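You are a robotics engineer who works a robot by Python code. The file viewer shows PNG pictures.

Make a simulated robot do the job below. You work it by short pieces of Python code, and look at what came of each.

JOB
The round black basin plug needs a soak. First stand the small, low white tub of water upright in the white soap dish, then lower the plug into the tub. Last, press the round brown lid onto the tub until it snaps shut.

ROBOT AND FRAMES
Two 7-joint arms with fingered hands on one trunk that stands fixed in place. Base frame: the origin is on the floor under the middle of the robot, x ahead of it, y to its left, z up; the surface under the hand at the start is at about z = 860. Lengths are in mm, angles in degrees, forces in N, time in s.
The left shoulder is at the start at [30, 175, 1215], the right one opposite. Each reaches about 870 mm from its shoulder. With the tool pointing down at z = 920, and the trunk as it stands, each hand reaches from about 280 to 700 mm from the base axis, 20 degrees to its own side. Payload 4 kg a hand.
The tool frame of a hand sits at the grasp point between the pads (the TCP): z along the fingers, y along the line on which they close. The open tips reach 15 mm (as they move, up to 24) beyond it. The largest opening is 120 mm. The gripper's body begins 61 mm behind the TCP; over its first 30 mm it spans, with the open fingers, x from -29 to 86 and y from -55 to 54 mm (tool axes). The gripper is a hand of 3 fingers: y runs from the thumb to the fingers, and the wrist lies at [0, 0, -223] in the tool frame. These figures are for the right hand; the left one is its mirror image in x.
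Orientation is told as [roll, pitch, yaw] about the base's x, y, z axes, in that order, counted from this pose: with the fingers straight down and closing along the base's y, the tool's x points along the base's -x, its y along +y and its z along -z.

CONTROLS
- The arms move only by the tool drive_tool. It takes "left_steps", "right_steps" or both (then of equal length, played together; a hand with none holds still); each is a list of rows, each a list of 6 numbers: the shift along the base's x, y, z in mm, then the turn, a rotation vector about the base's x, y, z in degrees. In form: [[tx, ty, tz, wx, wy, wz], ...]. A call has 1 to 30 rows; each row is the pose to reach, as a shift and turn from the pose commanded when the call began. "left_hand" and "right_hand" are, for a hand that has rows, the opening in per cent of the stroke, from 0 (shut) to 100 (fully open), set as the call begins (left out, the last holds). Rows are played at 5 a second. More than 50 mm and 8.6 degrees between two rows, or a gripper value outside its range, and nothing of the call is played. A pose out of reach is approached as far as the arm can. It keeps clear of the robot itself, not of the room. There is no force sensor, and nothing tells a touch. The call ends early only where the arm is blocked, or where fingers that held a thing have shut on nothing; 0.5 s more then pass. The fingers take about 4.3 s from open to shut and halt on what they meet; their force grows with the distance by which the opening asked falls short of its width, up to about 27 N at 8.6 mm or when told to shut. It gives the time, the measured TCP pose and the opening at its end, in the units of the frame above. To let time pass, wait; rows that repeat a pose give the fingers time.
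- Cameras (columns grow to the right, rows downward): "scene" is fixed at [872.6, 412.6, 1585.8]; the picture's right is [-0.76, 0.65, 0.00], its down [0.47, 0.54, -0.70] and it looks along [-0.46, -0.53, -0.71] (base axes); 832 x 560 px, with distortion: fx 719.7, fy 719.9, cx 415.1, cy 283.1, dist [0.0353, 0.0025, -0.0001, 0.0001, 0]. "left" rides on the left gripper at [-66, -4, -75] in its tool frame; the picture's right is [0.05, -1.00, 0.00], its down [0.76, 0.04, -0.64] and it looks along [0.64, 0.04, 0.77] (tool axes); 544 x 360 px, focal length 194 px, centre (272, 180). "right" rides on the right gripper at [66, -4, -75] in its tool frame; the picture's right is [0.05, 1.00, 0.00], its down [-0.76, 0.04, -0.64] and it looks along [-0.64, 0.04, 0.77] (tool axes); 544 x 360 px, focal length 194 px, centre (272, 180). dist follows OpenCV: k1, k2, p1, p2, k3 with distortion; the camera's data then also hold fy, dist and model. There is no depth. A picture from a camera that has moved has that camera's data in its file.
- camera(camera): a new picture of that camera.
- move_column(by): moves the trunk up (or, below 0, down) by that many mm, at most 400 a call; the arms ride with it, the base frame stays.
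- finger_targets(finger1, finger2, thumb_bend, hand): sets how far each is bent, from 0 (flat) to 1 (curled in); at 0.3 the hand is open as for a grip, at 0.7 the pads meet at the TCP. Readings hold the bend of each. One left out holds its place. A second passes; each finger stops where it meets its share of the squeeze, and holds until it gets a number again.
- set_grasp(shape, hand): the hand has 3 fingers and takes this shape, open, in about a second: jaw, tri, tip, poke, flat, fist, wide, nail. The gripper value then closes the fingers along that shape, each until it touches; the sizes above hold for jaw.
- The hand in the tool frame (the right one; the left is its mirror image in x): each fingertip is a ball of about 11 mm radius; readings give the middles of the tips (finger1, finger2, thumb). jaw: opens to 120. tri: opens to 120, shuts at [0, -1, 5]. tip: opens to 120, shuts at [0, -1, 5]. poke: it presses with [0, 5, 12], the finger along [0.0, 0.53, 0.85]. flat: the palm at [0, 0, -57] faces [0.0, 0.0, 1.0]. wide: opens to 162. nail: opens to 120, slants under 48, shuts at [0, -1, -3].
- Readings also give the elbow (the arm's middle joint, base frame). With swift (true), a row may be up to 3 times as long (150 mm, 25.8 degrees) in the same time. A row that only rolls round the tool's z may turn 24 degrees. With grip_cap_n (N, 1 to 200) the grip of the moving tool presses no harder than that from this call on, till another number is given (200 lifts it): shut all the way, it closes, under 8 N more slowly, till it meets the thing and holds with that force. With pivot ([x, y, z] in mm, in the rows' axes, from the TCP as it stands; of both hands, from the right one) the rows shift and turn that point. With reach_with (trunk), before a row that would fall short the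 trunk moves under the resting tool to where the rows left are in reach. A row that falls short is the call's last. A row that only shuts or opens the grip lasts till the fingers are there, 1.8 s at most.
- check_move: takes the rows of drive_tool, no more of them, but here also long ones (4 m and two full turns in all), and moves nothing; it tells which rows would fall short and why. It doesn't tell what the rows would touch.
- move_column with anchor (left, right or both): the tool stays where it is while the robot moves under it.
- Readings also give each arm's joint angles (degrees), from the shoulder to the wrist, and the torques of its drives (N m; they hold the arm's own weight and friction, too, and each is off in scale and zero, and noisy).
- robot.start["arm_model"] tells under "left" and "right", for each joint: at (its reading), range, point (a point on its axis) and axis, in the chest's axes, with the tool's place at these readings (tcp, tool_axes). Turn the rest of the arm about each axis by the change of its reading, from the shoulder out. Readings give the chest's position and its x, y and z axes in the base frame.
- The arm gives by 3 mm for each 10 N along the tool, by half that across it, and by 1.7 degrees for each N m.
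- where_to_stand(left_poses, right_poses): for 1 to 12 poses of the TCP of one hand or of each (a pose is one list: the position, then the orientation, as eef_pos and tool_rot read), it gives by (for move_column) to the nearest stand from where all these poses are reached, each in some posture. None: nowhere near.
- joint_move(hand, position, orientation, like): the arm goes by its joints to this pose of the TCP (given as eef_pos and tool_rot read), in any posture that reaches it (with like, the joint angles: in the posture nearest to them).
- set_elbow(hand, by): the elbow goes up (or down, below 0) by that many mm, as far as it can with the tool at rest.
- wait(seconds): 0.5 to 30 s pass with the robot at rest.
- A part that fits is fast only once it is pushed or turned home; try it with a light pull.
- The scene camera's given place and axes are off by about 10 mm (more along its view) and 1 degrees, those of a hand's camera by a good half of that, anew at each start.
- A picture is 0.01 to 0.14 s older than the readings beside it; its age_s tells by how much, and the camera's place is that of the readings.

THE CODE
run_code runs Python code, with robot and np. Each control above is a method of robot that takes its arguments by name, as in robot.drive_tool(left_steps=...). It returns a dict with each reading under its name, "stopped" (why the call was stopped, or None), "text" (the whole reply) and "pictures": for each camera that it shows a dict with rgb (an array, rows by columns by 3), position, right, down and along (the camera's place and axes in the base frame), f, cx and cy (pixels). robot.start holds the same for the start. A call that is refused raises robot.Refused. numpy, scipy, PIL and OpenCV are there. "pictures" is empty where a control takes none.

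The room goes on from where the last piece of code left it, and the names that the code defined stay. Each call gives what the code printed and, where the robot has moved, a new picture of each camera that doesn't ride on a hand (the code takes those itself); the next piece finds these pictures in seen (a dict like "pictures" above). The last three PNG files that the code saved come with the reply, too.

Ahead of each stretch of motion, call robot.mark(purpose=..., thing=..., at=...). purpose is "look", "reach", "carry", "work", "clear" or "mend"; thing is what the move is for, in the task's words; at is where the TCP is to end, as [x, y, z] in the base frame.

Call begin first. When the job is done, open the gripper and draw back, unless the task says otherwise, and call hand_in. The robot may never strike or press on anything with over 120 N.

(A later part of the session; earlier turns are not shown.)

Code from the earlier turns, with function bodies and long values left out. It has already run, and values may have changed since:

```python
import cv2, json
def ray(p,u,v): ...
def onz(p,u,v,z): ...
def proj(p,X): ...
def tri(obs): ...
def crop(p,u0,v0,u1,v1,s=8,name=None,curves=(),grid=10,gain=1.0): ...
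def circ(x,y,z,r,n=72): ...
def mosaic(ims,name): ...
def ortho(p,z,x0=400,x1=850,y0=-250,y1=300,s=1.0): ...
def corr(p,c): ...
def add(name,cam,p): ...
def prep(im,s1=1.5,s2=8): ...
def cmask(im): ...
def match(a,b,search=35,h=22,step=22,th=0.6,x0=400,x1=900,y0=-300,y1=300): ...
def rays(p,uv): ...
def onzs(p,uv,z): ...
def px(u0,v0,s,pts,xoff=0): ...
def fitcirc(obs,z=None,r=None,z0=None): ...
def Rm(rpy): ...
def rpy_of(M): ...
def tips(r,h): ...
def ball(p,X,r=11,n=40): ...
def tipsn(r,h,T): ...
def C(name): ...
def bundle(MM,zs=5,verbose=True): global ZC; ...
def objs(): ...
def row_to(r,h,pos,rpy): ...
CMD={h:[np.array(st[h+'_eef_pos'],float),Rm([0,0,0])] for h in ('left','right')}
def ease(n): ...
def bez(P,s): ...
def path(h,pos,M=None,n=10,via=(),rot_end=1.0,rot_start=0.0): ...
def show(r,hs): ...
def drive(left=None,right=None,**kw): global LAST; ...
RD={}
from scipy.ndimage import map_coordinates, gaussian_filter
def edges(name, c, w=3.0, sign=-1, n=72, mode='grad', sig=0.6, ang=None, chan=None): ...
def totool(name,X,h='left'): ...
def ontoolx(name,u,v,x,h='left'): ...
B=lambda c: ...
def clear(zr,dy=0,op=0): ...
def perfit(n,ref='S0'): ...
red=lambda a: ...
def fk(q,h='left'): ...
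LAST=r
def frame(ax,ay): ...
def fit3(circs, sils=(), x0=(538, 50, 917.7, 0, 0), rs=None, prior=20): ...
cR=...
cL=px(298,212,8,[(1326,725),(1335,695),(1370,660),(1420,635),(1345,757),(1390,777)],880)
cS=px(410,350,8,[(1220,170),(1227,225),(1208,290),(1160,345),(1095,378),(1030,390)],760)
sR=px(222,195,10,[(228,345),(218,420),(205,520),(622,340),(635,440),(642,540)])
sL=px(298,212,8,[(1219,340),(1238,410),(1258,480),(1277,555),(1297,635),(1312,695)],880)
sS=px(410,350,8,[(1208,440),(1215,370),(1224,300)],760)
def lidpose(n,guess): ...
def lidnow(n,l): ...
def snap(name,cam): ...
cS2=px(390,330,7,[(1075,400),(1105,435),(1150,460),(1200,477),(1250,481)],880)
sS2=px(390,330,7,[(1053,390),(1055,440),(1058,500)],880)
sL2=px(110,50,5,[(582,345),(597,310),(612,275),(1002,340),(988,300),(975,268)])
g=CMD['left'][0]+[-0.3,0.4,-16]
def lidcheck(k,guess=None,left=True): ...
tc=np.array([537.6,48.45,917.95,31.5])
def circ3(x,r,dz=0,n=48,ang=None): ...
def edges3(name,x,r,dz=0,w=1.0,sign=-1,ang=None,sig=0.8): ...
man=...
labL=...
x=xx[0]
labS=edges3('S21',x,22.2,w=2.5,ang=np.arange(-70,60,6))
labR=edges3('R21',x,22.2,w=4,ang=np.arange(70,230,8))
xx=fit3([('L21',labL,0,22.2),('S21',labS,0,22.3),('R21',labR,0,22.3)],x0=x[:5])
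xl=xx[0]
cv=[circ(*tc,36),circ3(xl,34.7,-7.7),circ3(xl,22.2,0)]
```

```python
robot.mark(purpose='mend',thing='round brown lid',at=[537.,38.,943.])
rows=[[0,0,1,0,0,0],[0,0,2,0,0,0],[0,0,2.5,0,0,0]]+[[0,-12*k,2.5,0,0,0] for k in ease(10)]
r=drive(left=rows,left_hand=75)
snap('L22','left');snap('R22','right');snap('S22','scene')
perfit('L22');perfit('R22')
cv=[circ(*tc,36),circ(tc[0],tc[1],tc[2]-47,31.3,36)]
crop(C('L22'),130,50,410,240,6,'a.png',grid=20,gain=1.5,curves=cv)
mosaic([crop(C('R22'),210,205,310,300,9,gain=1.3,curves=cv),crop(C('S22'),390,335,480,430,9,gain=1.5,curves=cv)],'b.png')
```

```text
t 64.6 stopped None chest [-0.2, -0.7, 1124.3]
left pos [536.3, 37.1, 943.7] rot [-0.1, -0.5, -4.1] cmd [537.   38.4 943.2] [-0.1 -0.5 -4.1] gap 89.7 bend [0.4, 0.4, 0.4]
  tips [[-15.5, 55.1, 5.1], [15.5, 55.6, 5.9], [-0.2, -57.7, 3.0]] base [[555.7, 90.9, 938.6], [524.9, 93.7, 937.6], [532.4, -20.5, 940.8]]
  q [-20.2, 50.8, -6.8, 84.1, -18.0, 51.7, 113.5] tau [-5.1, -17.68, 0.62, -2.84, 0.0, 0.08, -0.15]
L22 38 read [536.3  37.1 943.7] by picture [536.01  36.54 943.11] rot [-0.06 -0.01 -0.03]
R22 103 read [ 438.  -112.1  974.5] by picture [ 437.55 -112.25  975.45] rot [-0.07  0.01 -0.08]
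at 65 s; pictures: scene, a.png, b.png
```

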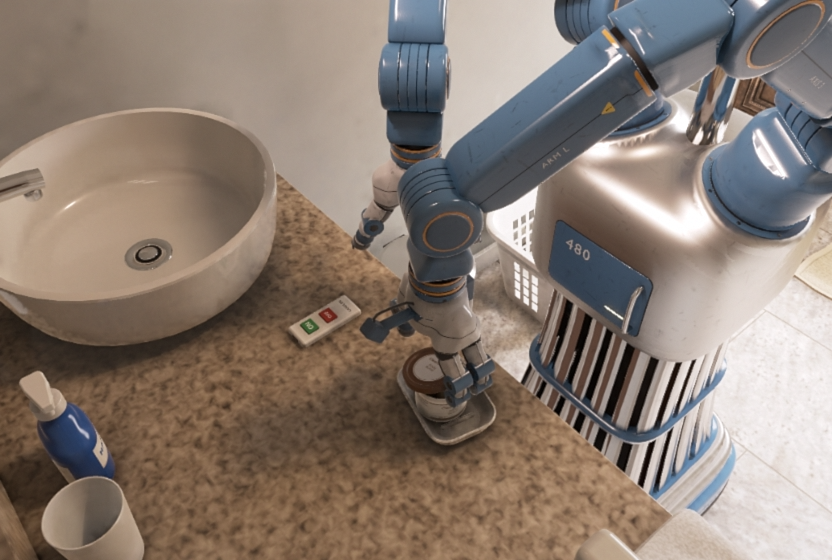

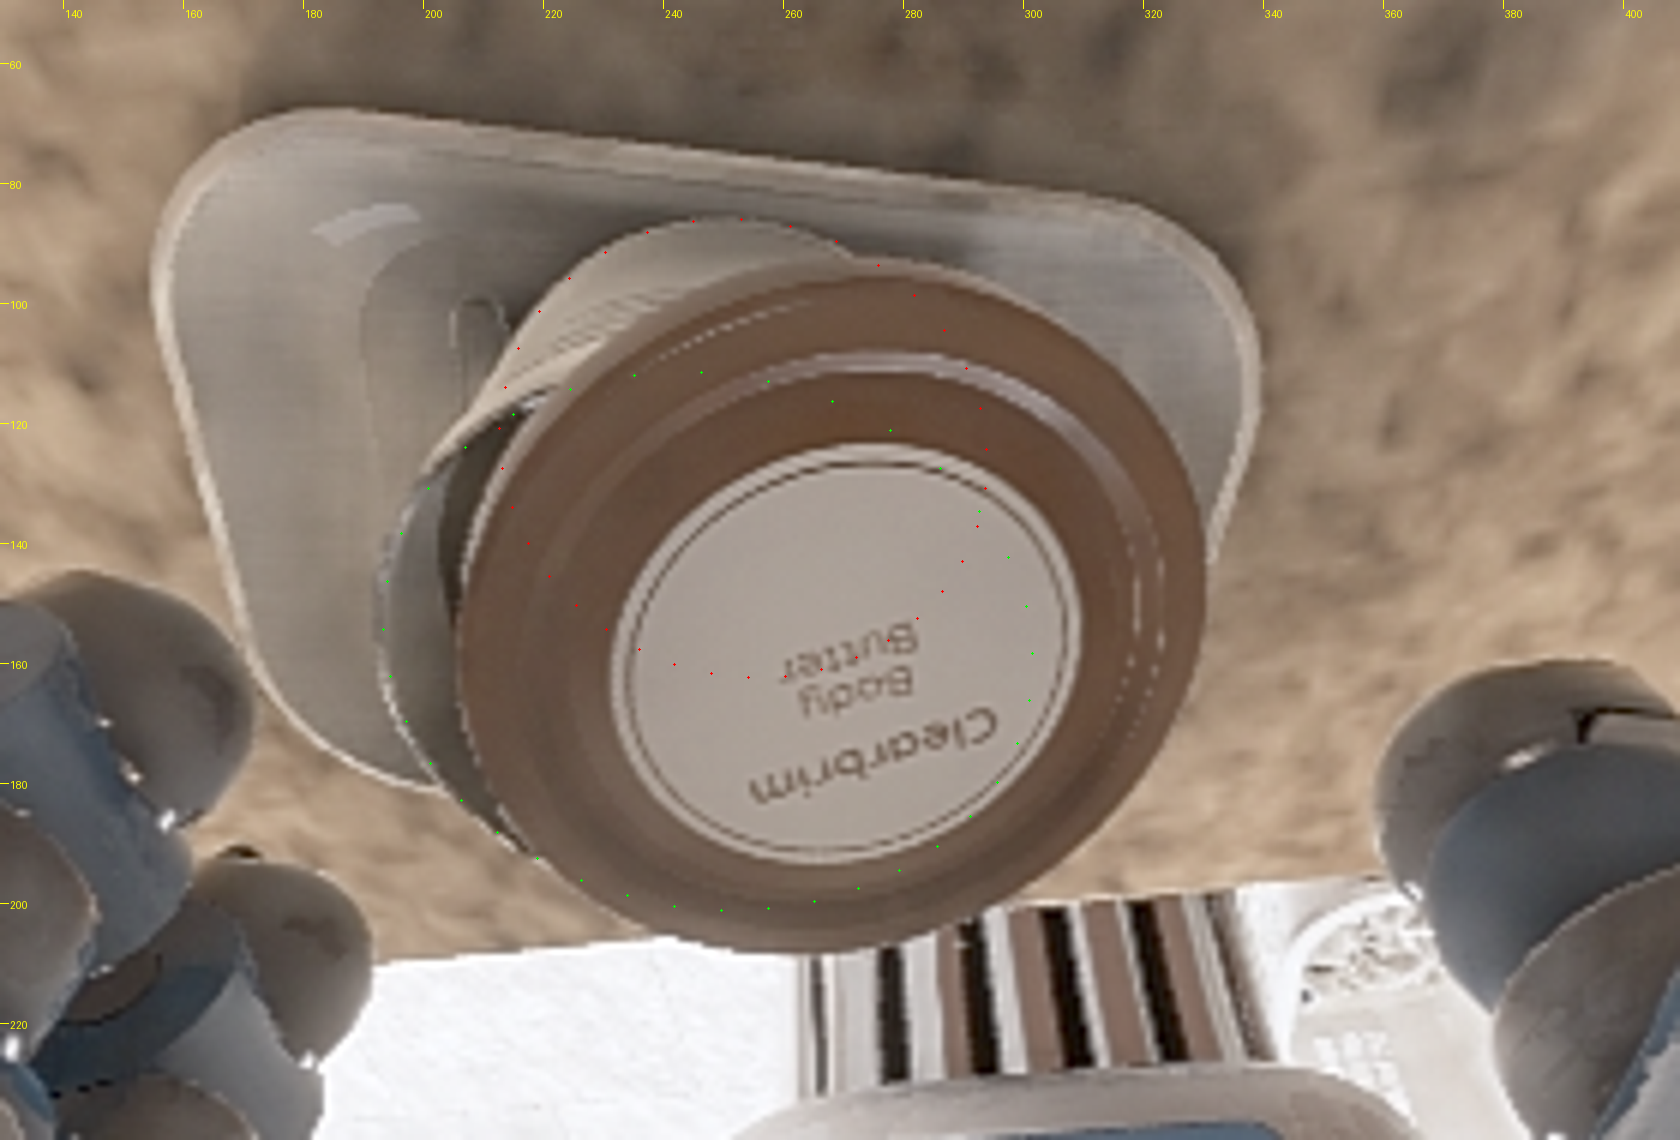

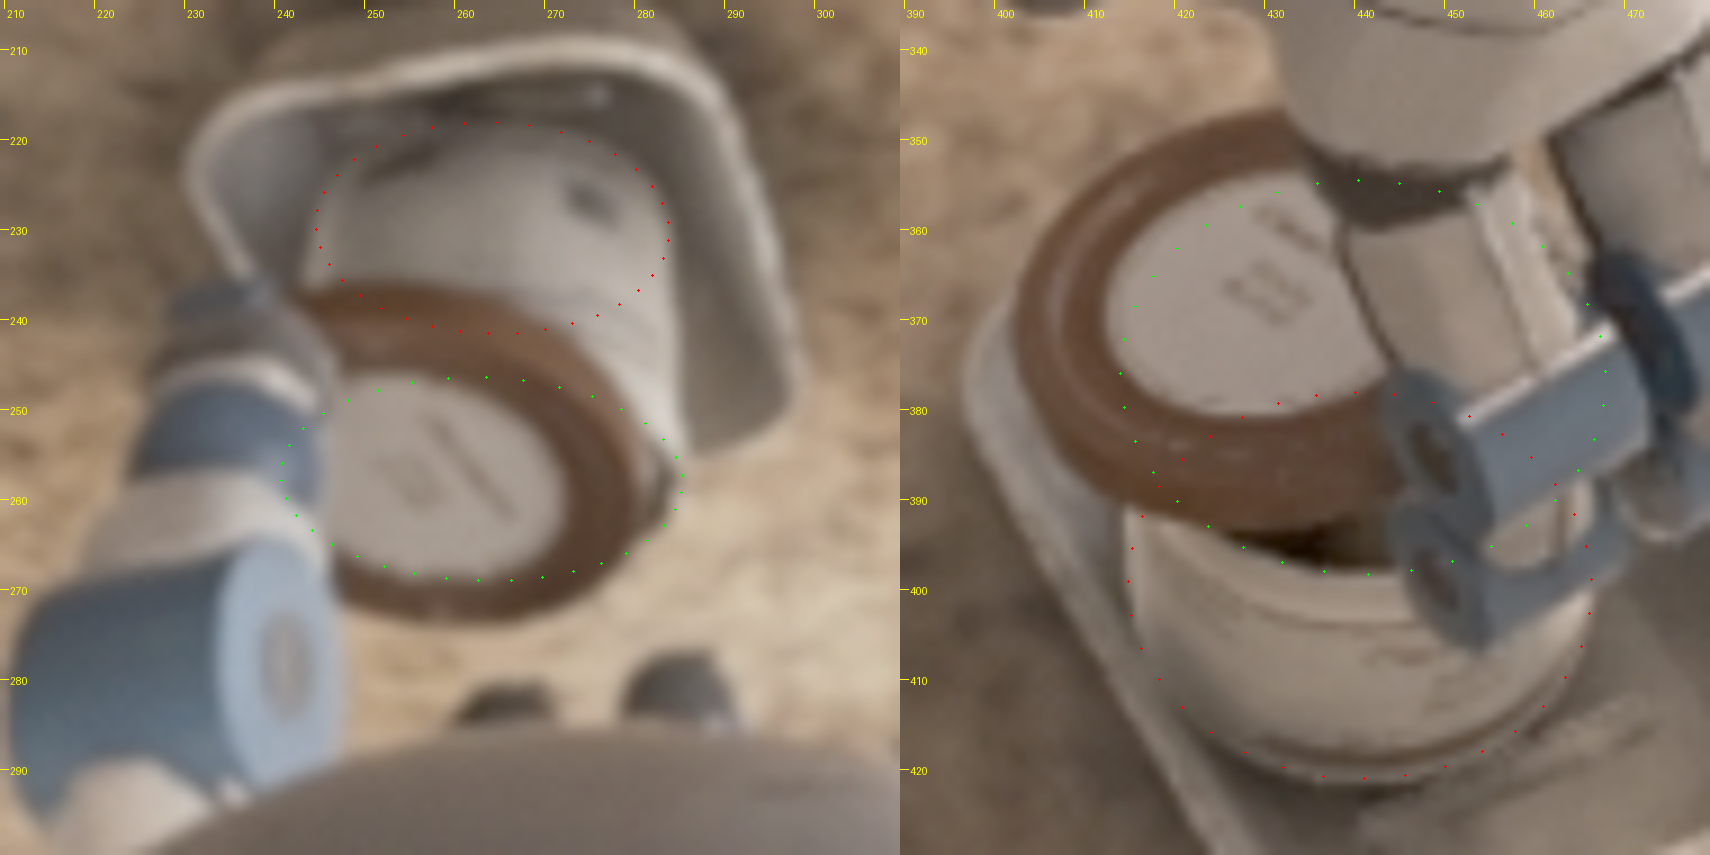

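```python
man=px(130,50,6,[(875,443),(980,468),(1055,535),(1081,625),(1050,735),(960,825),(820,864),(700,835),(630,765),(610,680),(645,565),(745,475)])
x=fit3([('L22',man,0,22.2)],x0=(540,36,924,8,0))[0]
labL=edges3('L22',x,22.4);xx=fit3([('L22',labL,0,22.2)],x0=x[:5]);print(xx);x=xx[0]
labS=edges3('S22',x,22.2,w=2.5,ang=np.arange(-130,60,6));labR=edges3('R22',x,22.2,w=4,ang=np.arange(30,240,8))
xx=fit3([('L22',labL,0,22.2),('S22',labS,0,22.3),('R22',labR,0,22.3)],x0=x[:5]);print(xx);xl=xx[0]
print('skirt centre',np.array(xl[:3])-7.7*frame(*xl[3:5])[:,2])
cL3=px(130,50,6,[(510,408),(465,437),(425,480),(398,527),(380,590),(382,660),(400,725),(430,775),(480,825),(520,850)])
cS3=px(390,335,9,[(1210,532),(1250,552),(1300,567),(1350,575),(1385,574)],900)
print(fit3([('L22',cL3,0,31.5),('S22',cS3,0,31.5),('L22',px(130,50,6,[(540,295),(600,250),(680,222),(740,217),(800,230),(840,250)]),-47,31.3)],[('S22',px(390,335,9,[(1124,520),(1127,580),(1133,640),(1596,610)],900)),('R22',px(210,205,9,[(670,220),(680,330),(686,420),(305,250)]))],x0=(*tc[:3],0,0)))
```

```text
(array([540.46,  34.05, 922.95,  12.43,   2.25,  31.5 ]), np.float64(0.03), array([0.21, 0.09, 0.35, 0.59, 0.6 , 4.  ]))
(array([540.59,  34.03, 923.18,  12.85,   2.1 ,  31.5 ]), np.float64(0.09), array([0.07, 0.07, 0.09, 0.33, 0.3 , 4.  ]))
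skirt centre [540.31  35.74 915.67]
(array([537.92,  48.87, 918.12,   0.76,  -0.  ,  31.9 ]), np.float64(0.2), array([0.31, 0.31, 0.39, 0.61, 0.44, 0.23]))
at 65 s; pictures: none, as the robot has not moved
```

```python
tc=np.array([537.6,48.7,918.0,31.5])
Mq=Rm([0,0,10.5]);ey=Mq[:,1]
s0=np.r_[tc[:2],917]-7.5*ey
s1=np.r_[tc[:2],919.5]+8.0*ey
robot.mark(purpose='mend',thing='round brown lid',at=[float(v) for v in s1+3*ey])
p0=CMD['left'][0].copy()
rows=path('left',s0,Mq,n=7,via=[s0+[0,0,22]],rot_end=0.7)
e=np.array(rows[-1])
rows+=[[float(v) for v in e+np.r_[(s1-s0)*k,0,0,0]] for k in ease(9)]
r=drive(left=rows)
def lidtrack(k,x0,scene_ang=np.arange(-130,40,6),ws=(2.0,1.2,1.0)):
    Ln,Rn,Sn='L'+k,'R'+k,'S'+k
    snap(Ln,'left');snap(Rn,'right');snap(Sn,'scene');t=perfit(Ln);perfit(Rn)
    p=C(Ln);a=cv2.GaussianBlur(p['rgb'],(0,0),0.8).astype(float)
    # label = the pale patch inside the brown ring
    from scipy.ndimage import label,binary_fill_holes
    u,v=proj(p,x0[:3])[0].round().astype(int);g=a.mean(2)
    ref=np.percentile(g[v-12:v+12,u-12:u+12],60)
    m=(a[...,2]/a[...,0]>0.74)
    lb,_=label(m);ids=lb[v-12:v+12,u-12:u+12];i=np.bincount(ids[ids>0]).argmax()
    mm=binary_fill_holes(lb==i).astype(np.uint8)
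    cn=max(cv2.findContours(mm,cv2.RETR_EXTERNAL,cv2.CHAIN_APPROX_NONE)[0],key=len)[:,0].astype(float)
    x=fit3([(Ln,cn[::3],0,22.2)],x0=x0[:5])[0]
    if np.linalg.norm(x[:3]-x0[:3])>12: x=np.array(x0,float)
    for w in (1.0,0.8):
        xx=fit3([(Ln,edges3(Ln,x,22.4,w=w),0,22.2)],x0=x[:5]);x=xx[0]
    print('lid',xx,'skirt centre',np.array(x[:3])-7.7*frame(*x[3:5])[:,2])
    cv=[circ(*tc,36),circ(tc[0],tc[1],tc[2]-47,31.3,36),circ3(x,22.2)]
    crop(p,130,55,410,245,6,'a.png',grid=20,gain=1.5,curves=cv)
    mosaic([crop(C(Rn),210,205,310,300,9,gain=1.3,curves=cv),crop(C(Sn),390,335,480,430,9,gain=1.5,curves=cv)],'b.png')
    return x,t
xl,tt=lidtrack('23',np.array([538.3,44,924,12,2]))
```

```text
t 68.1 stopped None chest [-0.1, -0.7, 1124.3]
left pos [535.3, 55.1, 920.5] rot [0.2, 0.0, 10.5] cmd [536.14  56.57 919.5 ] [ 0.   0.  10.5] gap 89.7 bend [0.4, 0.4, 0.4]
  tips [[-15.5, 55.1, 5.1], [15.5, 55.6, 5.9], [-0.2, -57.7, 3.0]] base [[540.5, 112.1, 915.6], [509.9, 107.0, 914.8], [546.0, -1.6, 917.3]]
  q [-20.5, 52.4, -11.1, 85.3, -14.6, 48.5, 124.0] tau [-5.07, -17.64, 0.63, -2.98, 0.06, 0.23, -0.15]
L23 23 read [535.3  55.1 920.5] by picture [535.26  55.04 919.61] rot [-0.1  -0.01  0.03]
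R23 103 read [ 438.1 -112.1  974.5] by picture [ 437.67 -112.3   975.48] rot [-0.07  0.02 -0.08]
lid (array([538.09,  44.68, 923.21,   8.09,   0.52,  31.5 ]), np.float64(0.03), array([0.24, 0.1 , 0.27, 0.4 , 0.4 , 4.  ])) skirt centre [538.02  45.76 915.59]
at 68 s; pictures: scene, a.png, b.png
```

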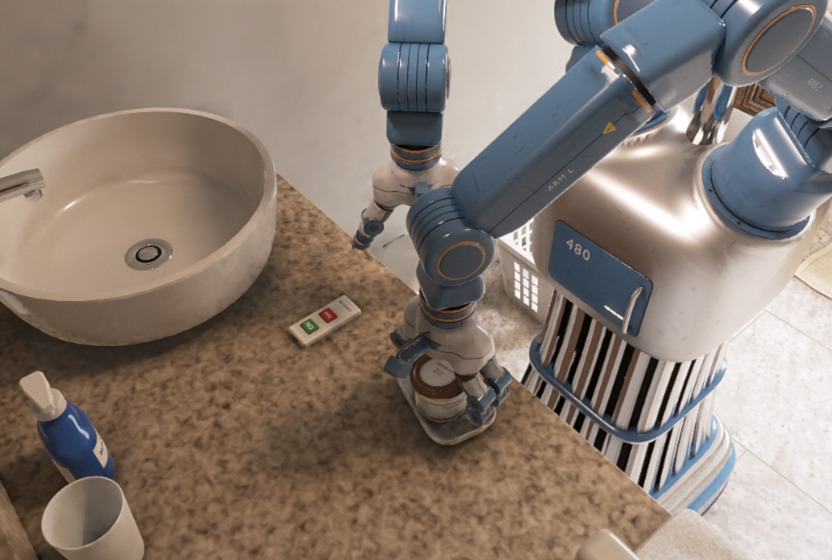

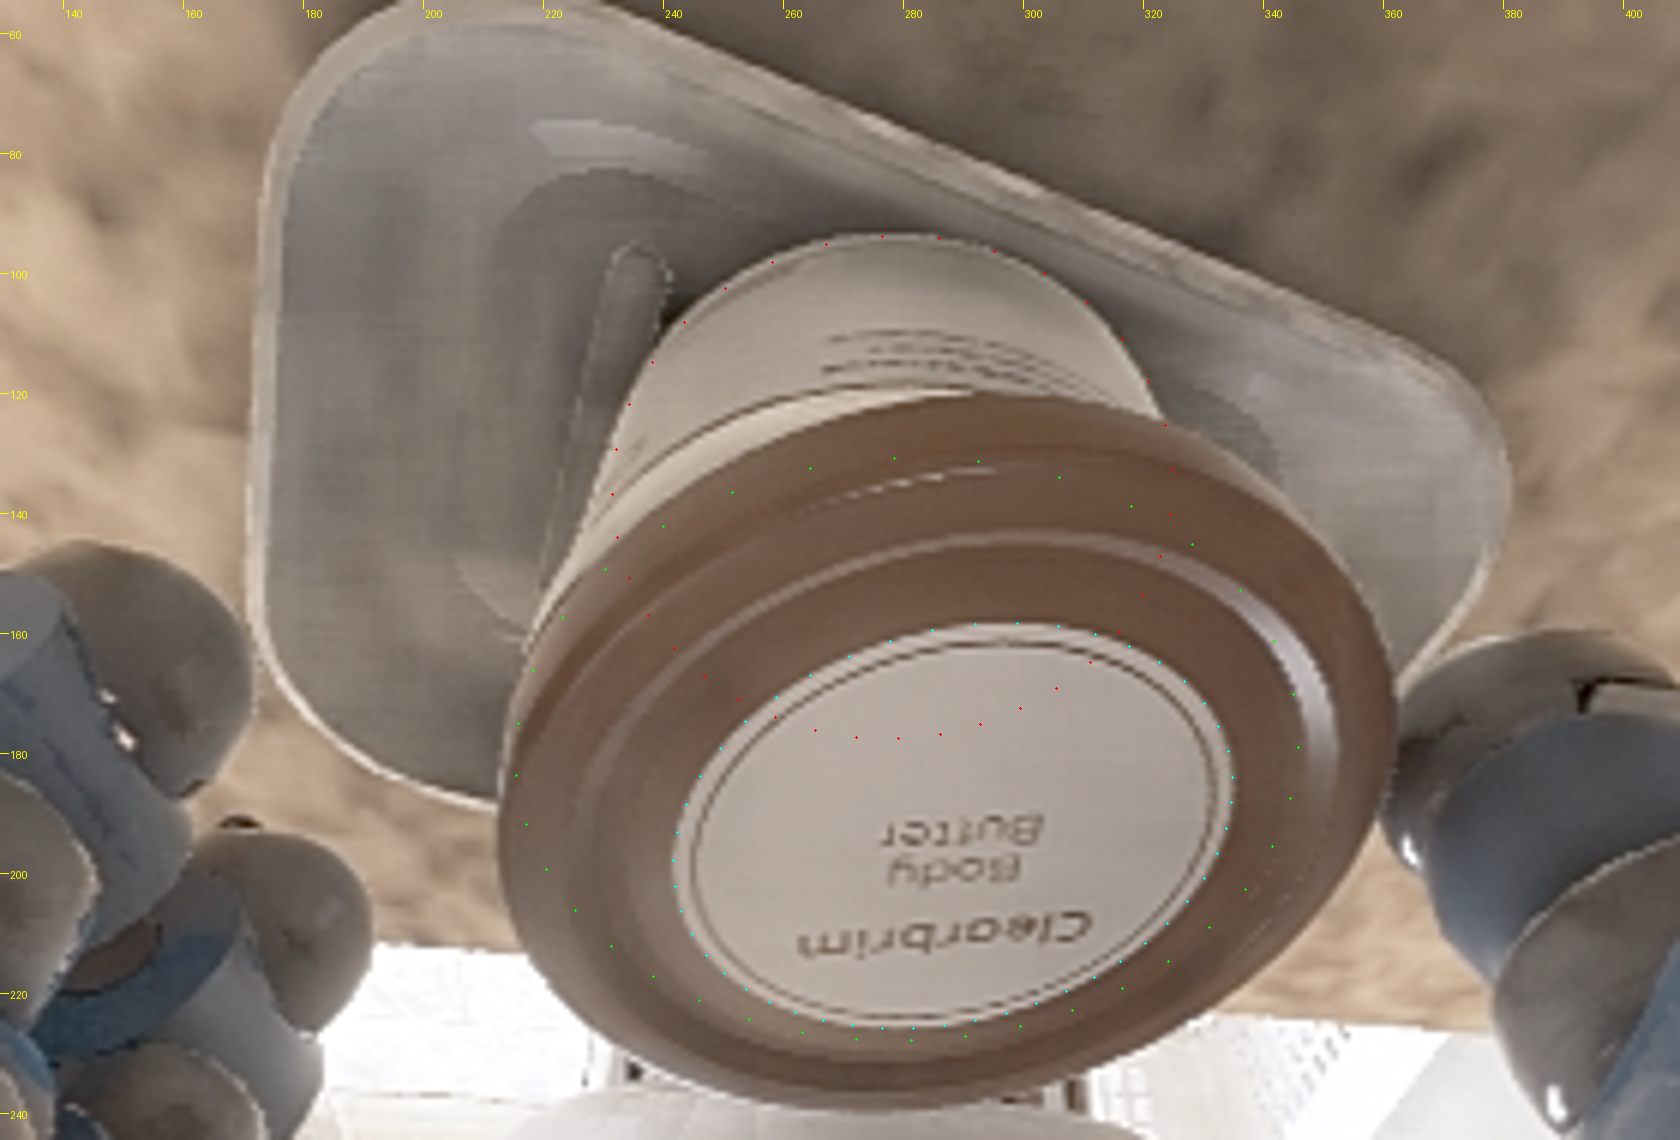

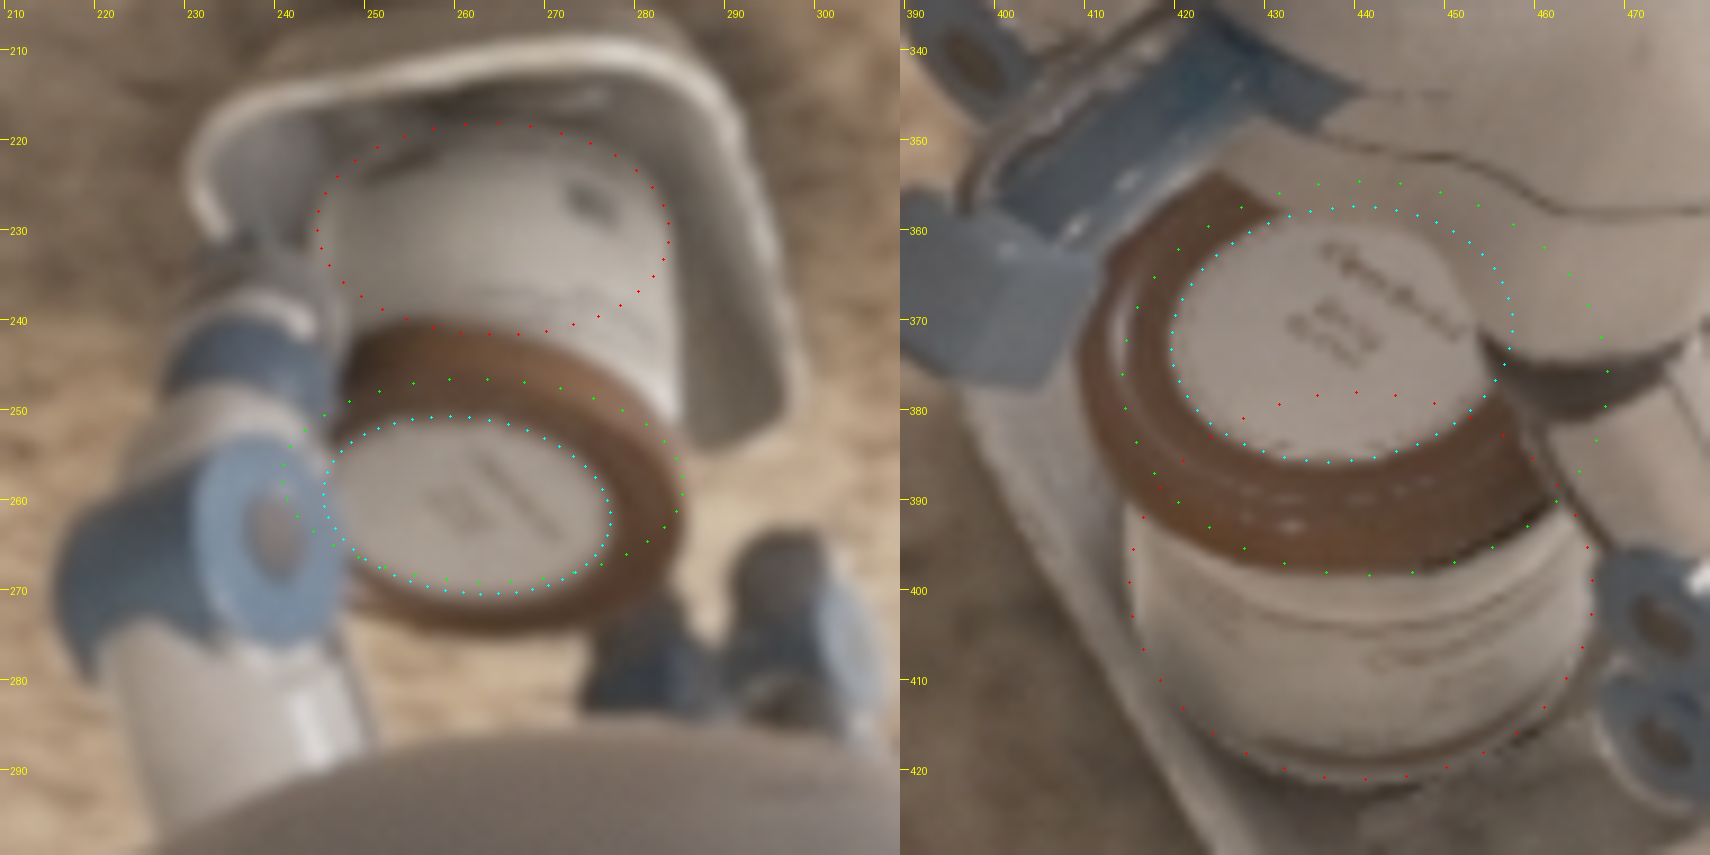

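```python
r=drive(left=path('left',CMD['left'][0]+3.7*ey+[0.2,0,1.0],n=4))
xl,tt=lidtrack('24',np.array([537.6,48.3,921.5,3,0]))
```

```text
t 69.3 stopped None chest [-0.1, -0.7, 1124.3]
left pos [535.2, 58.8, 920.4] rot [0.2, 0.0, 10.5] cmd [535.67  60.2  920.5 ] [ 0.   0.  10.5] gap 89.7 bend [0.4, 0.4, 0.4]
  tips [[-15.5, 55.1, 5.1], [15.5, 55.6, 5.9], [-0.2, -57.7, 3.0]] base [[540.4, 115.8, 915.5], [509.8, 110.7, 914.7], [545.9, 2.1, 917.2]]
  q [-20.4, 52.0, -11.2, 85.9, -14.6, 48.3, 123.8] tau [-4.79, -16.62, -0.05, -2.85, -0.06, 0.0, -0.1]
L24 25 read [535.2  58.8 920.4] by picture [535.99  58.82 919.05] rot [-0.09 -0.11  0.14]
R24 102 read [ 438.1 -112.1  974.5] by picture [ 437.64 -112.26  975.47] rot [-0.07  0.01 -0.08]
lid (array([537.76,  49.37, 920.99,  -0.05,  -0.03,  31.5 ]), np.float64(0.02), array([0.23, 0.1 , 0.27, 0.43, 0.44, 4.  ])) skirt centre [537.77  49.36 913.29]
at 70 s; pictures: scene, a.png, b.png
```

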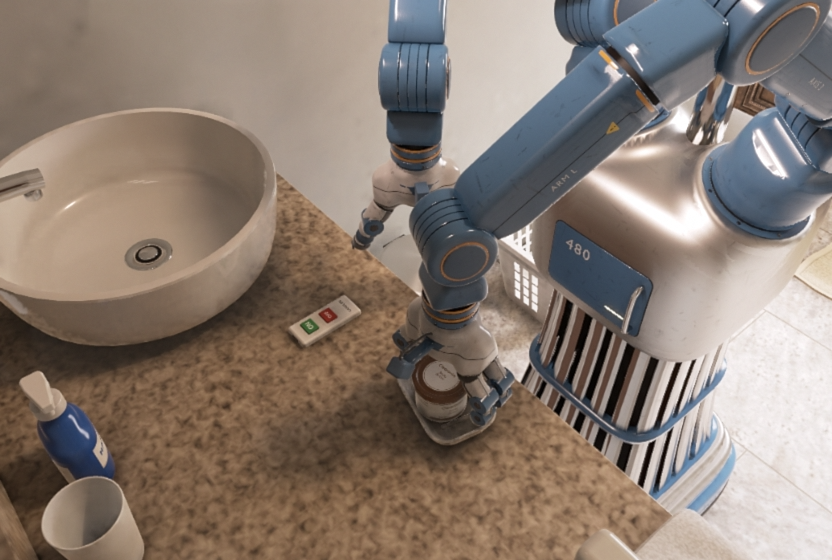

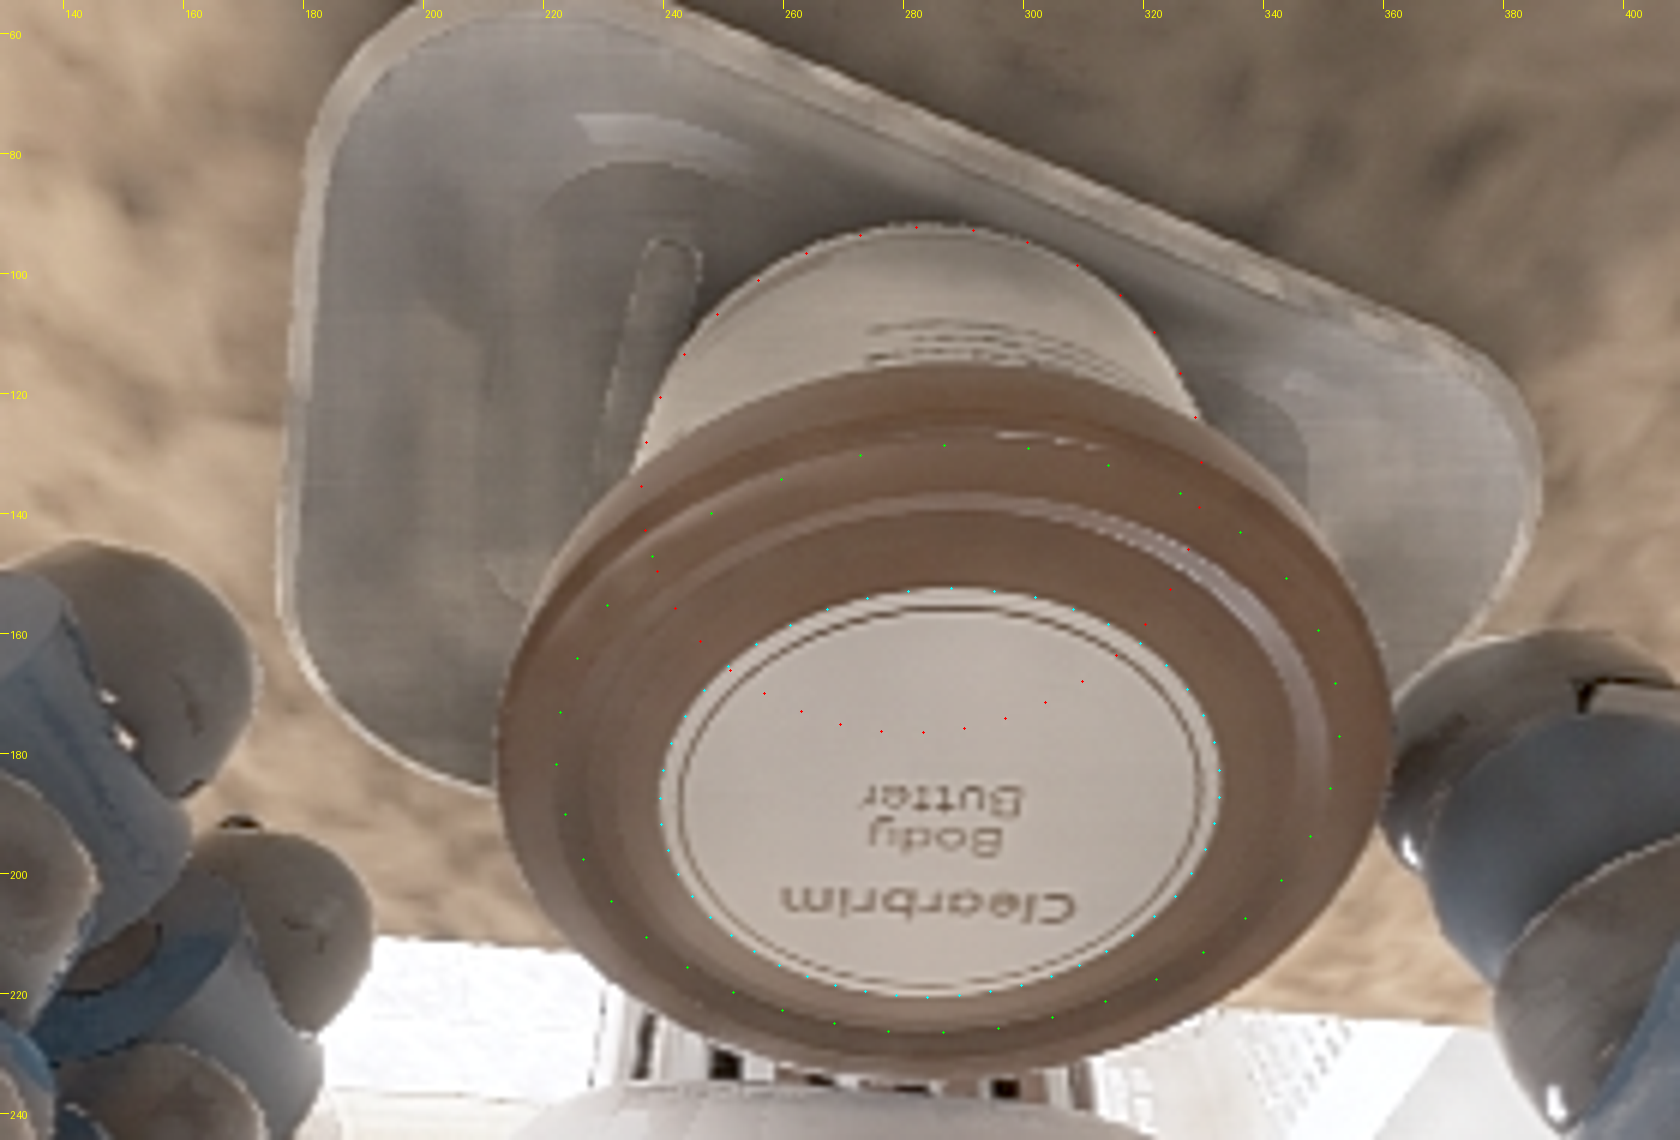

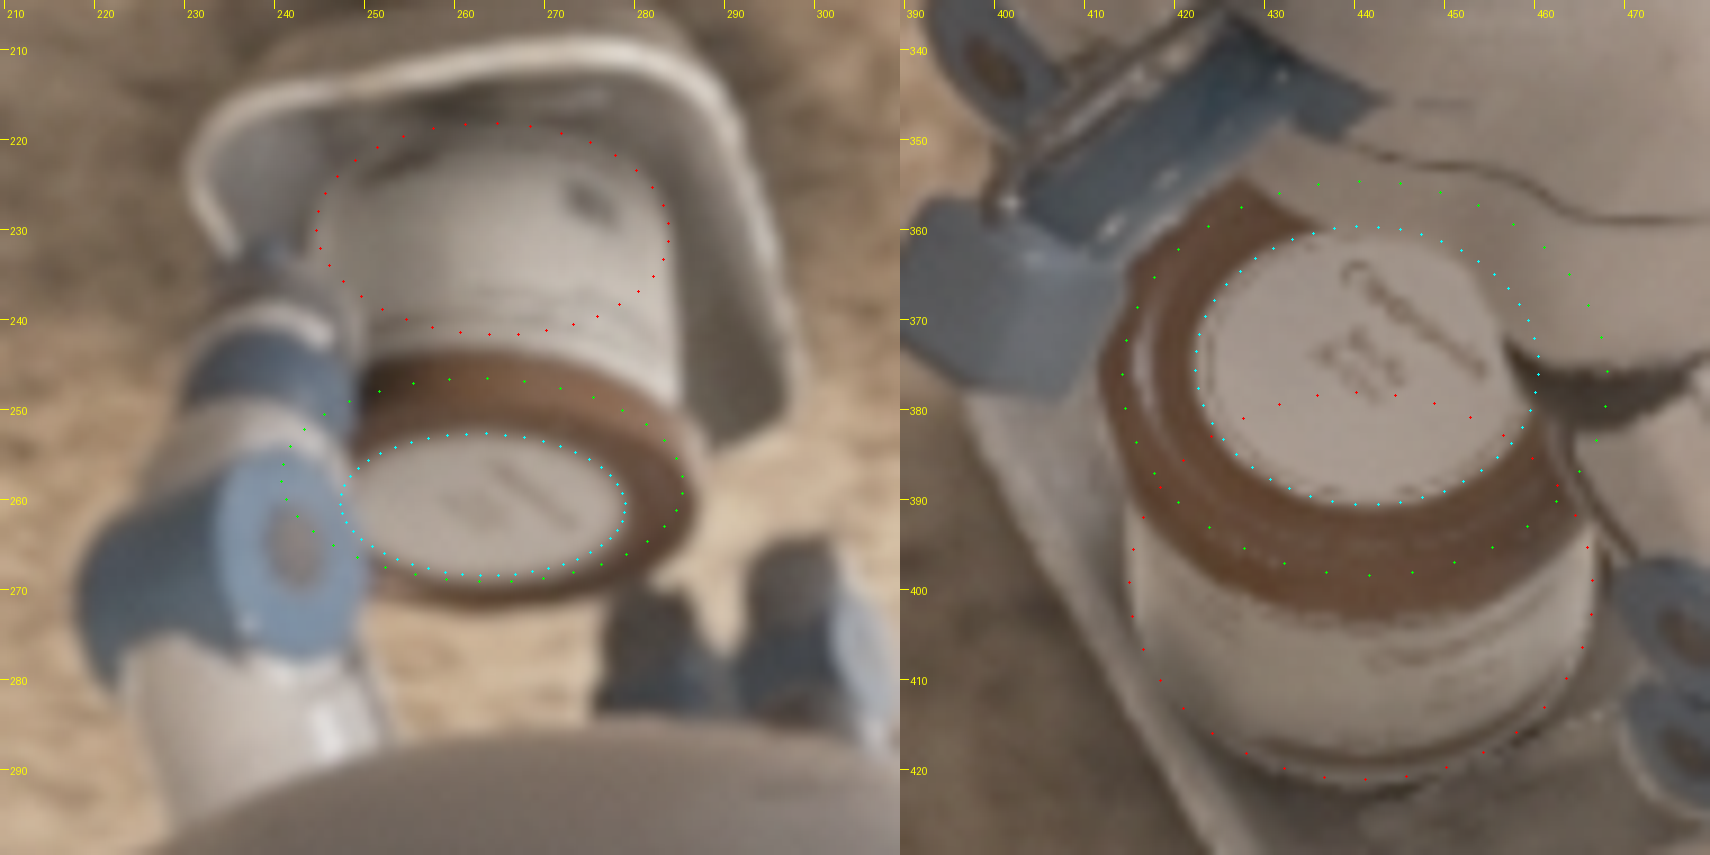

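```python
lidc=np.array([537.7,49.0])
p0=CMD['left'][0].copy()
top=np.r_[lidc,953]-1*ey
robot.mark(purpose='reach',thing='round brown lid',at=[float(v) for v in np.r_[lidc,946]-4*ey])
r=drive(left=path('left',top,n=5,via=[p0-8*ey+[0,0,6]]))
r=drive(left=path('left',np.r_[lidc,946.5]-4*ey,n=16),left_hand=0,grip_cap_n=200)
snap('L25','left');snap('R25','right');snap('S25','scene');tt=perfit('L25');perfit('R25')
cv=[circ(tc[0],tc[1],tc[2]-47,31.3,36),circ3(xl,22.2),circ3(xl,34.7,-7.7)]
crop(C('L25'),130,55,410,245,6,'a.png',grid=20,gain=1.5,curves=cv)
mosaic([crop(C('R25'),210,205,310,300,9,gain=1.3,curves=cv),crop(C('S25'),390,335,480,430,9,gain=1.5,curves=cv)],'b.png')
```

```text
t 71.5 stopped None chest [-0.1, -0.7, 1124.3]
left pos [536.1, 47.3, 952.8] rot [0.2, 0.0, 10.5] cmd [537.88  48.02 953.  ] [ 0.   0.  10.5] gap 89.7 bend [0.4, 0.4, 0.4]
  tips [[-15.5, 55.1, 5.1], [15.5, 55.6, 5.9], [-0.2, -57.7, 3.0]] base [[541.3, 104.3, 947.9], [510.7, 99.2, 947.1], [546.8, -9.4, 949.6]]
  q [-22.5, 50.1, -11.1, 83.5, -13.9, 53.0, 124.4] tau [-5.17, -16.4, -0.13, -3.11, 0.0, 0.09, -0.14]
t 78.1 stopped None chest [-0.1, -0.7, 1124.3]
left pos [537.3, 43.4, 947.5] rot [0.2, 0.0, 10.5] cmd [538.43  45.07 946.5 ] [ 0.   0.  10.5] gap 0.0 bend [0.73, 0.73, 0.7]
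  tips [[-15.9, 6.1, 6.3], [15.7, 5.6, 5.7], [-0.3, -8.3, 3.0]] base [[551.8, 52.3, 941.2], [520.8, 46.1, 941.8], [539.1, 35.3, 944.5]]
  q [-22.4, 51.0, -11.1, 83.3, -13.8, 52.4, 124.5] tau [-5.09, -17.28, 0.22, -2.89, -0.08, 0.09, -0.12]
L25 70 read [537.3  43.4 947.5] by picture [538.25  44.26 947.69] rot [-0.03  0.02 -0.02]
R25 107 read [ 438.1 -112.1  974.5] by picture [ 437.63 -112.28  975.48] rot [-0.07  0.02 -0.08]
at 79 s; pictures: scene, a.png, b.png
```

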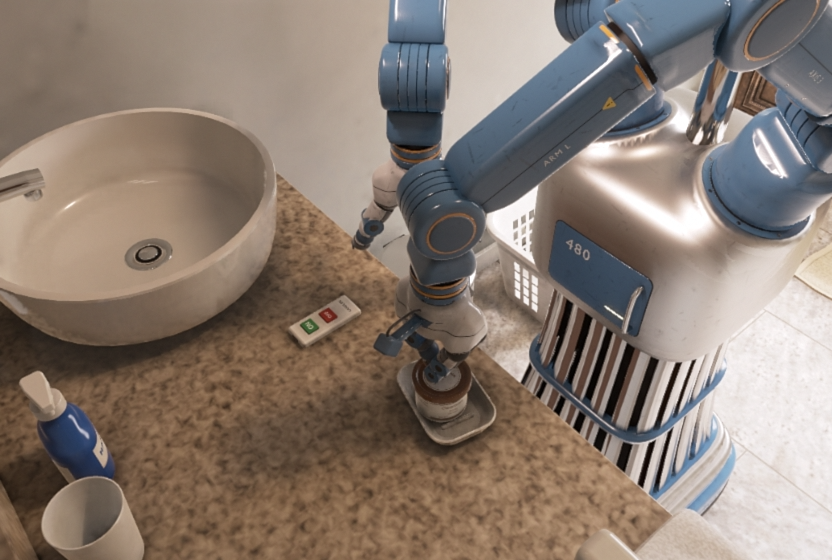

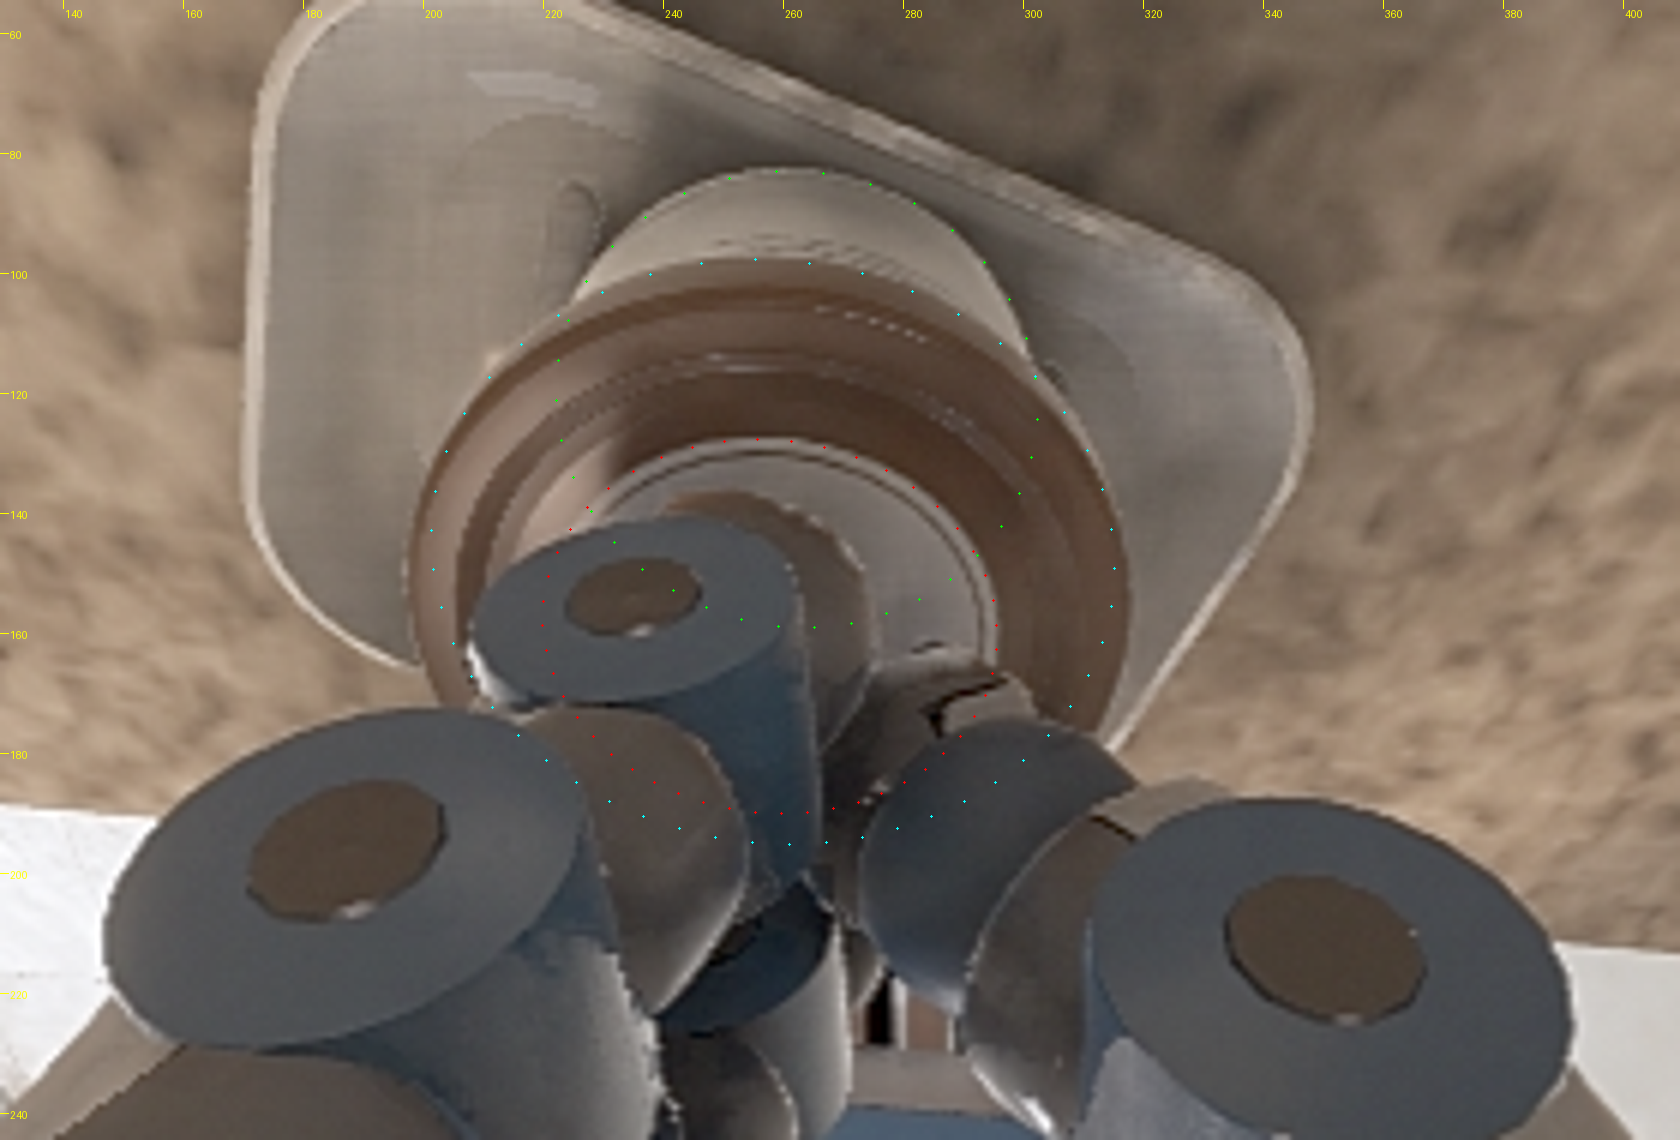

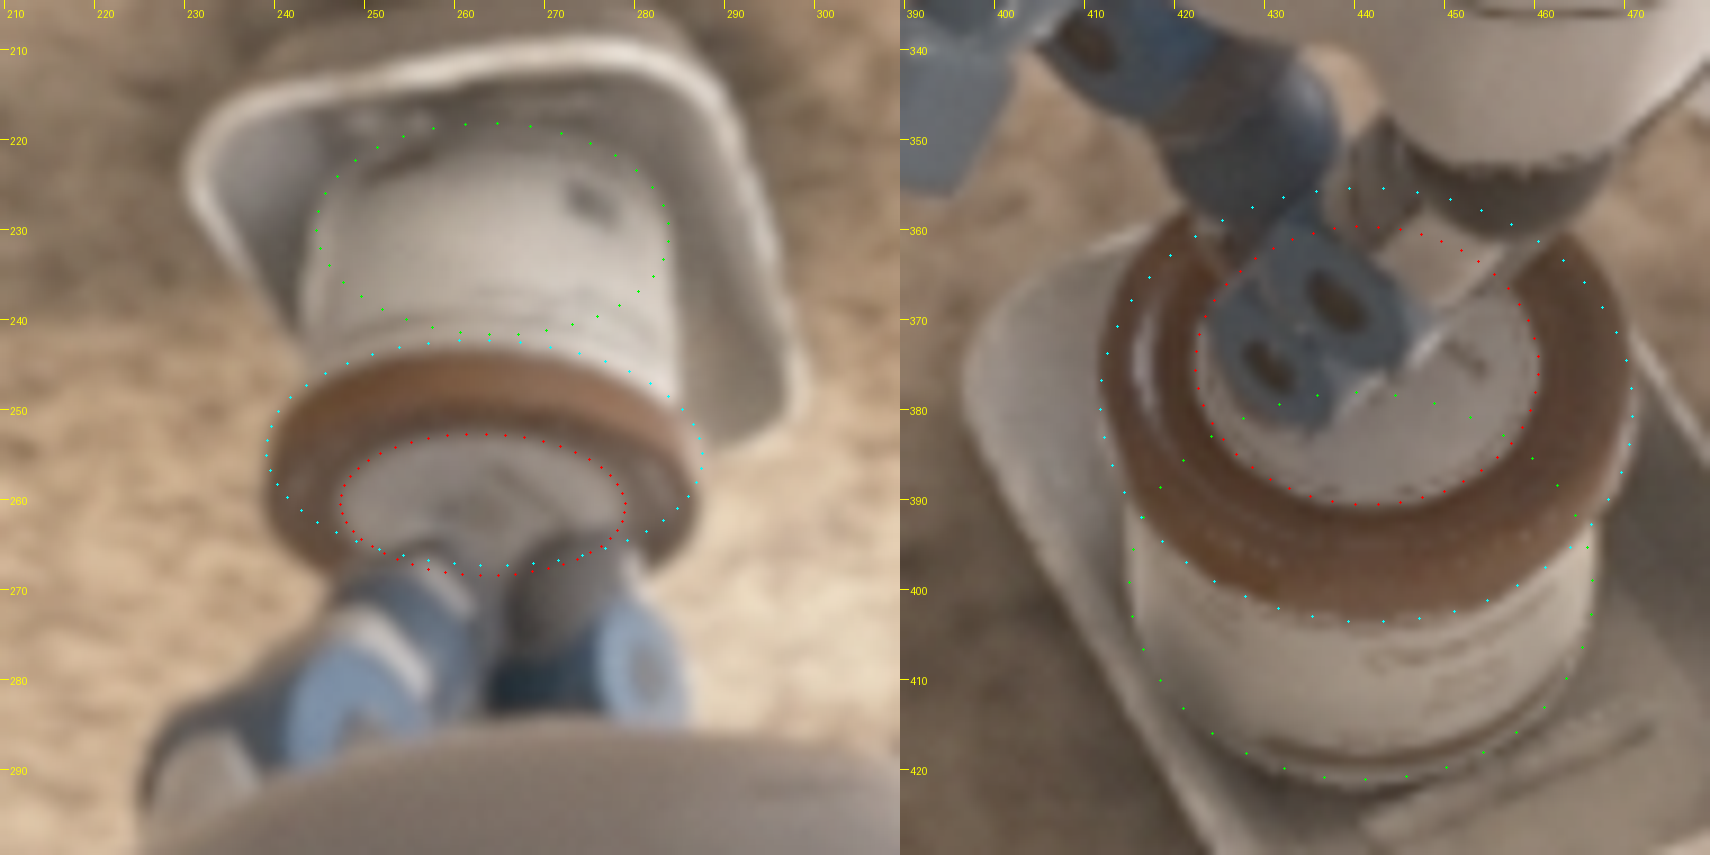

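```python
FREE=LAST
def force(r,r0,h='left'):
    P,A,_=fk(r[h+'_joint angles'],h)
    J=np.array([np.cross(A[i],P[7]-P[i]) for i in range(7)])
    d=np.array(r[h+'_joint torques'])-r0[h+'_joint torques']
    return np.linalg.lstsq(J,d,rcond=None)[0]
def lidSR(k):
    Rn,Sn='R'+k,'S'+k
    g=(537.8,49.2,920.3)
    labS=edges(Sn,(*g,22.2),w=3,ang=np.arange(-10,130,5));labR=edges(Rn,(*g,22.2),w=5,ang=np.arange(160,290,6))
    x=fit3([(Sn,labS,0,22.3),(Rn,labR,0,22.3)],x0=(*g,0,0),prior=0.2)
    g=(537.8,49.2,913)
    skS=edges(Sn,(*g,34.5),w=3,ang=np.arange(0,100,5),sign=1,chan=lambda a:100*a[...,2]/(a[...,0]+1));skR=edges(Rn,(*g,34),w=5,ang=np.arange(195,285,6),sign=1)
    y=fit3([(Sn,skS,0,34.3),(Rn,skR,0,34.3)],x0=(*g,0,0),prior=0.2)
    print(k,'label',x[0][:3],x[1],'skirt',y[0][:3],y[1])
def look(k):
    snap('L'+k,'left');snap('R'+k,'right');snap('S'+k,'scene');perfit('L'+k);perfit('R'+k)
    cv=[circ(tc[0],tc[1],tc[2]-47,31.3,36),circ3(xl,22.2),circ3(xl,34.7,-7.7)]
    crop(C('L'+k),130,55,410,245,6,'a.png',grid=20,gain=1.5,curves=cv)
    mosaic([crop(C('R'+k),210,205,310,300,9,gain=1.3,curves=cv),crop(C('S'+k),390,335,480,430,9,gain=1.5,curves=cv)],'b.png')
    lidSR(k)
lidSR('25')
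g=CMD['left'][0]+3.5*ey;g[2]=929.5
robot.mark(purpose='work',thing='round brown lid',at=[float(g[0]),float(g[1]),937.])
r=drive(left=path('left',g,n=9,via=[g+[0,0,16],g+[0,0,12]]))
print('force',force(r,FREE))
look('26')
```

```text
25 label [538.1   49.48 921.12] 0.11 skirt [538.03  49.8  913.93] 0.19
t 80.7 stopped None chest [-1.7, -0.5, 1124.8]
left pos [537.4, 47.2, 940.1] rot [0.5, -0.4, 10.6] cmd [537.79  48.51 929.5 ] [ 0.   0.  10.5] gap 0.0 bend [0.73, 0.73, 0.7]
  tips [[-16.4, 5.0, 6.8], [16.6, 5.3, 6.0], [-0.3, -8.3, 3.0]] base [[552.6, 55.2, 933.5], [520.1, 49.4, 934.0], [539.2, 39.1, 937.0]]
  q [-22.1, 51.6, -11.4, 83.8, -13.9, 51.1, 124.3] tau [-2.23, -7.77, -0.19, 0.03, 0.15, -0.43, -0.19]
force [ 0.   -0.   -0.02]
L26 59 read [537.4  47.2 940.1] by picture [537.71  47.11 939.47] rot [-0.05  0.07  0.02]
R26 106 read [ 437.3 -112.7  974.4] by picture [ 438.37 -112.87  975.86] rot [-0.05  0.   -0.13]
26 label [538.27  49.18 919.71] 0.19 skirt [538.42  49.63 912.59] 0.21
at 81 s; pictures: scene, a.png, b.png
```

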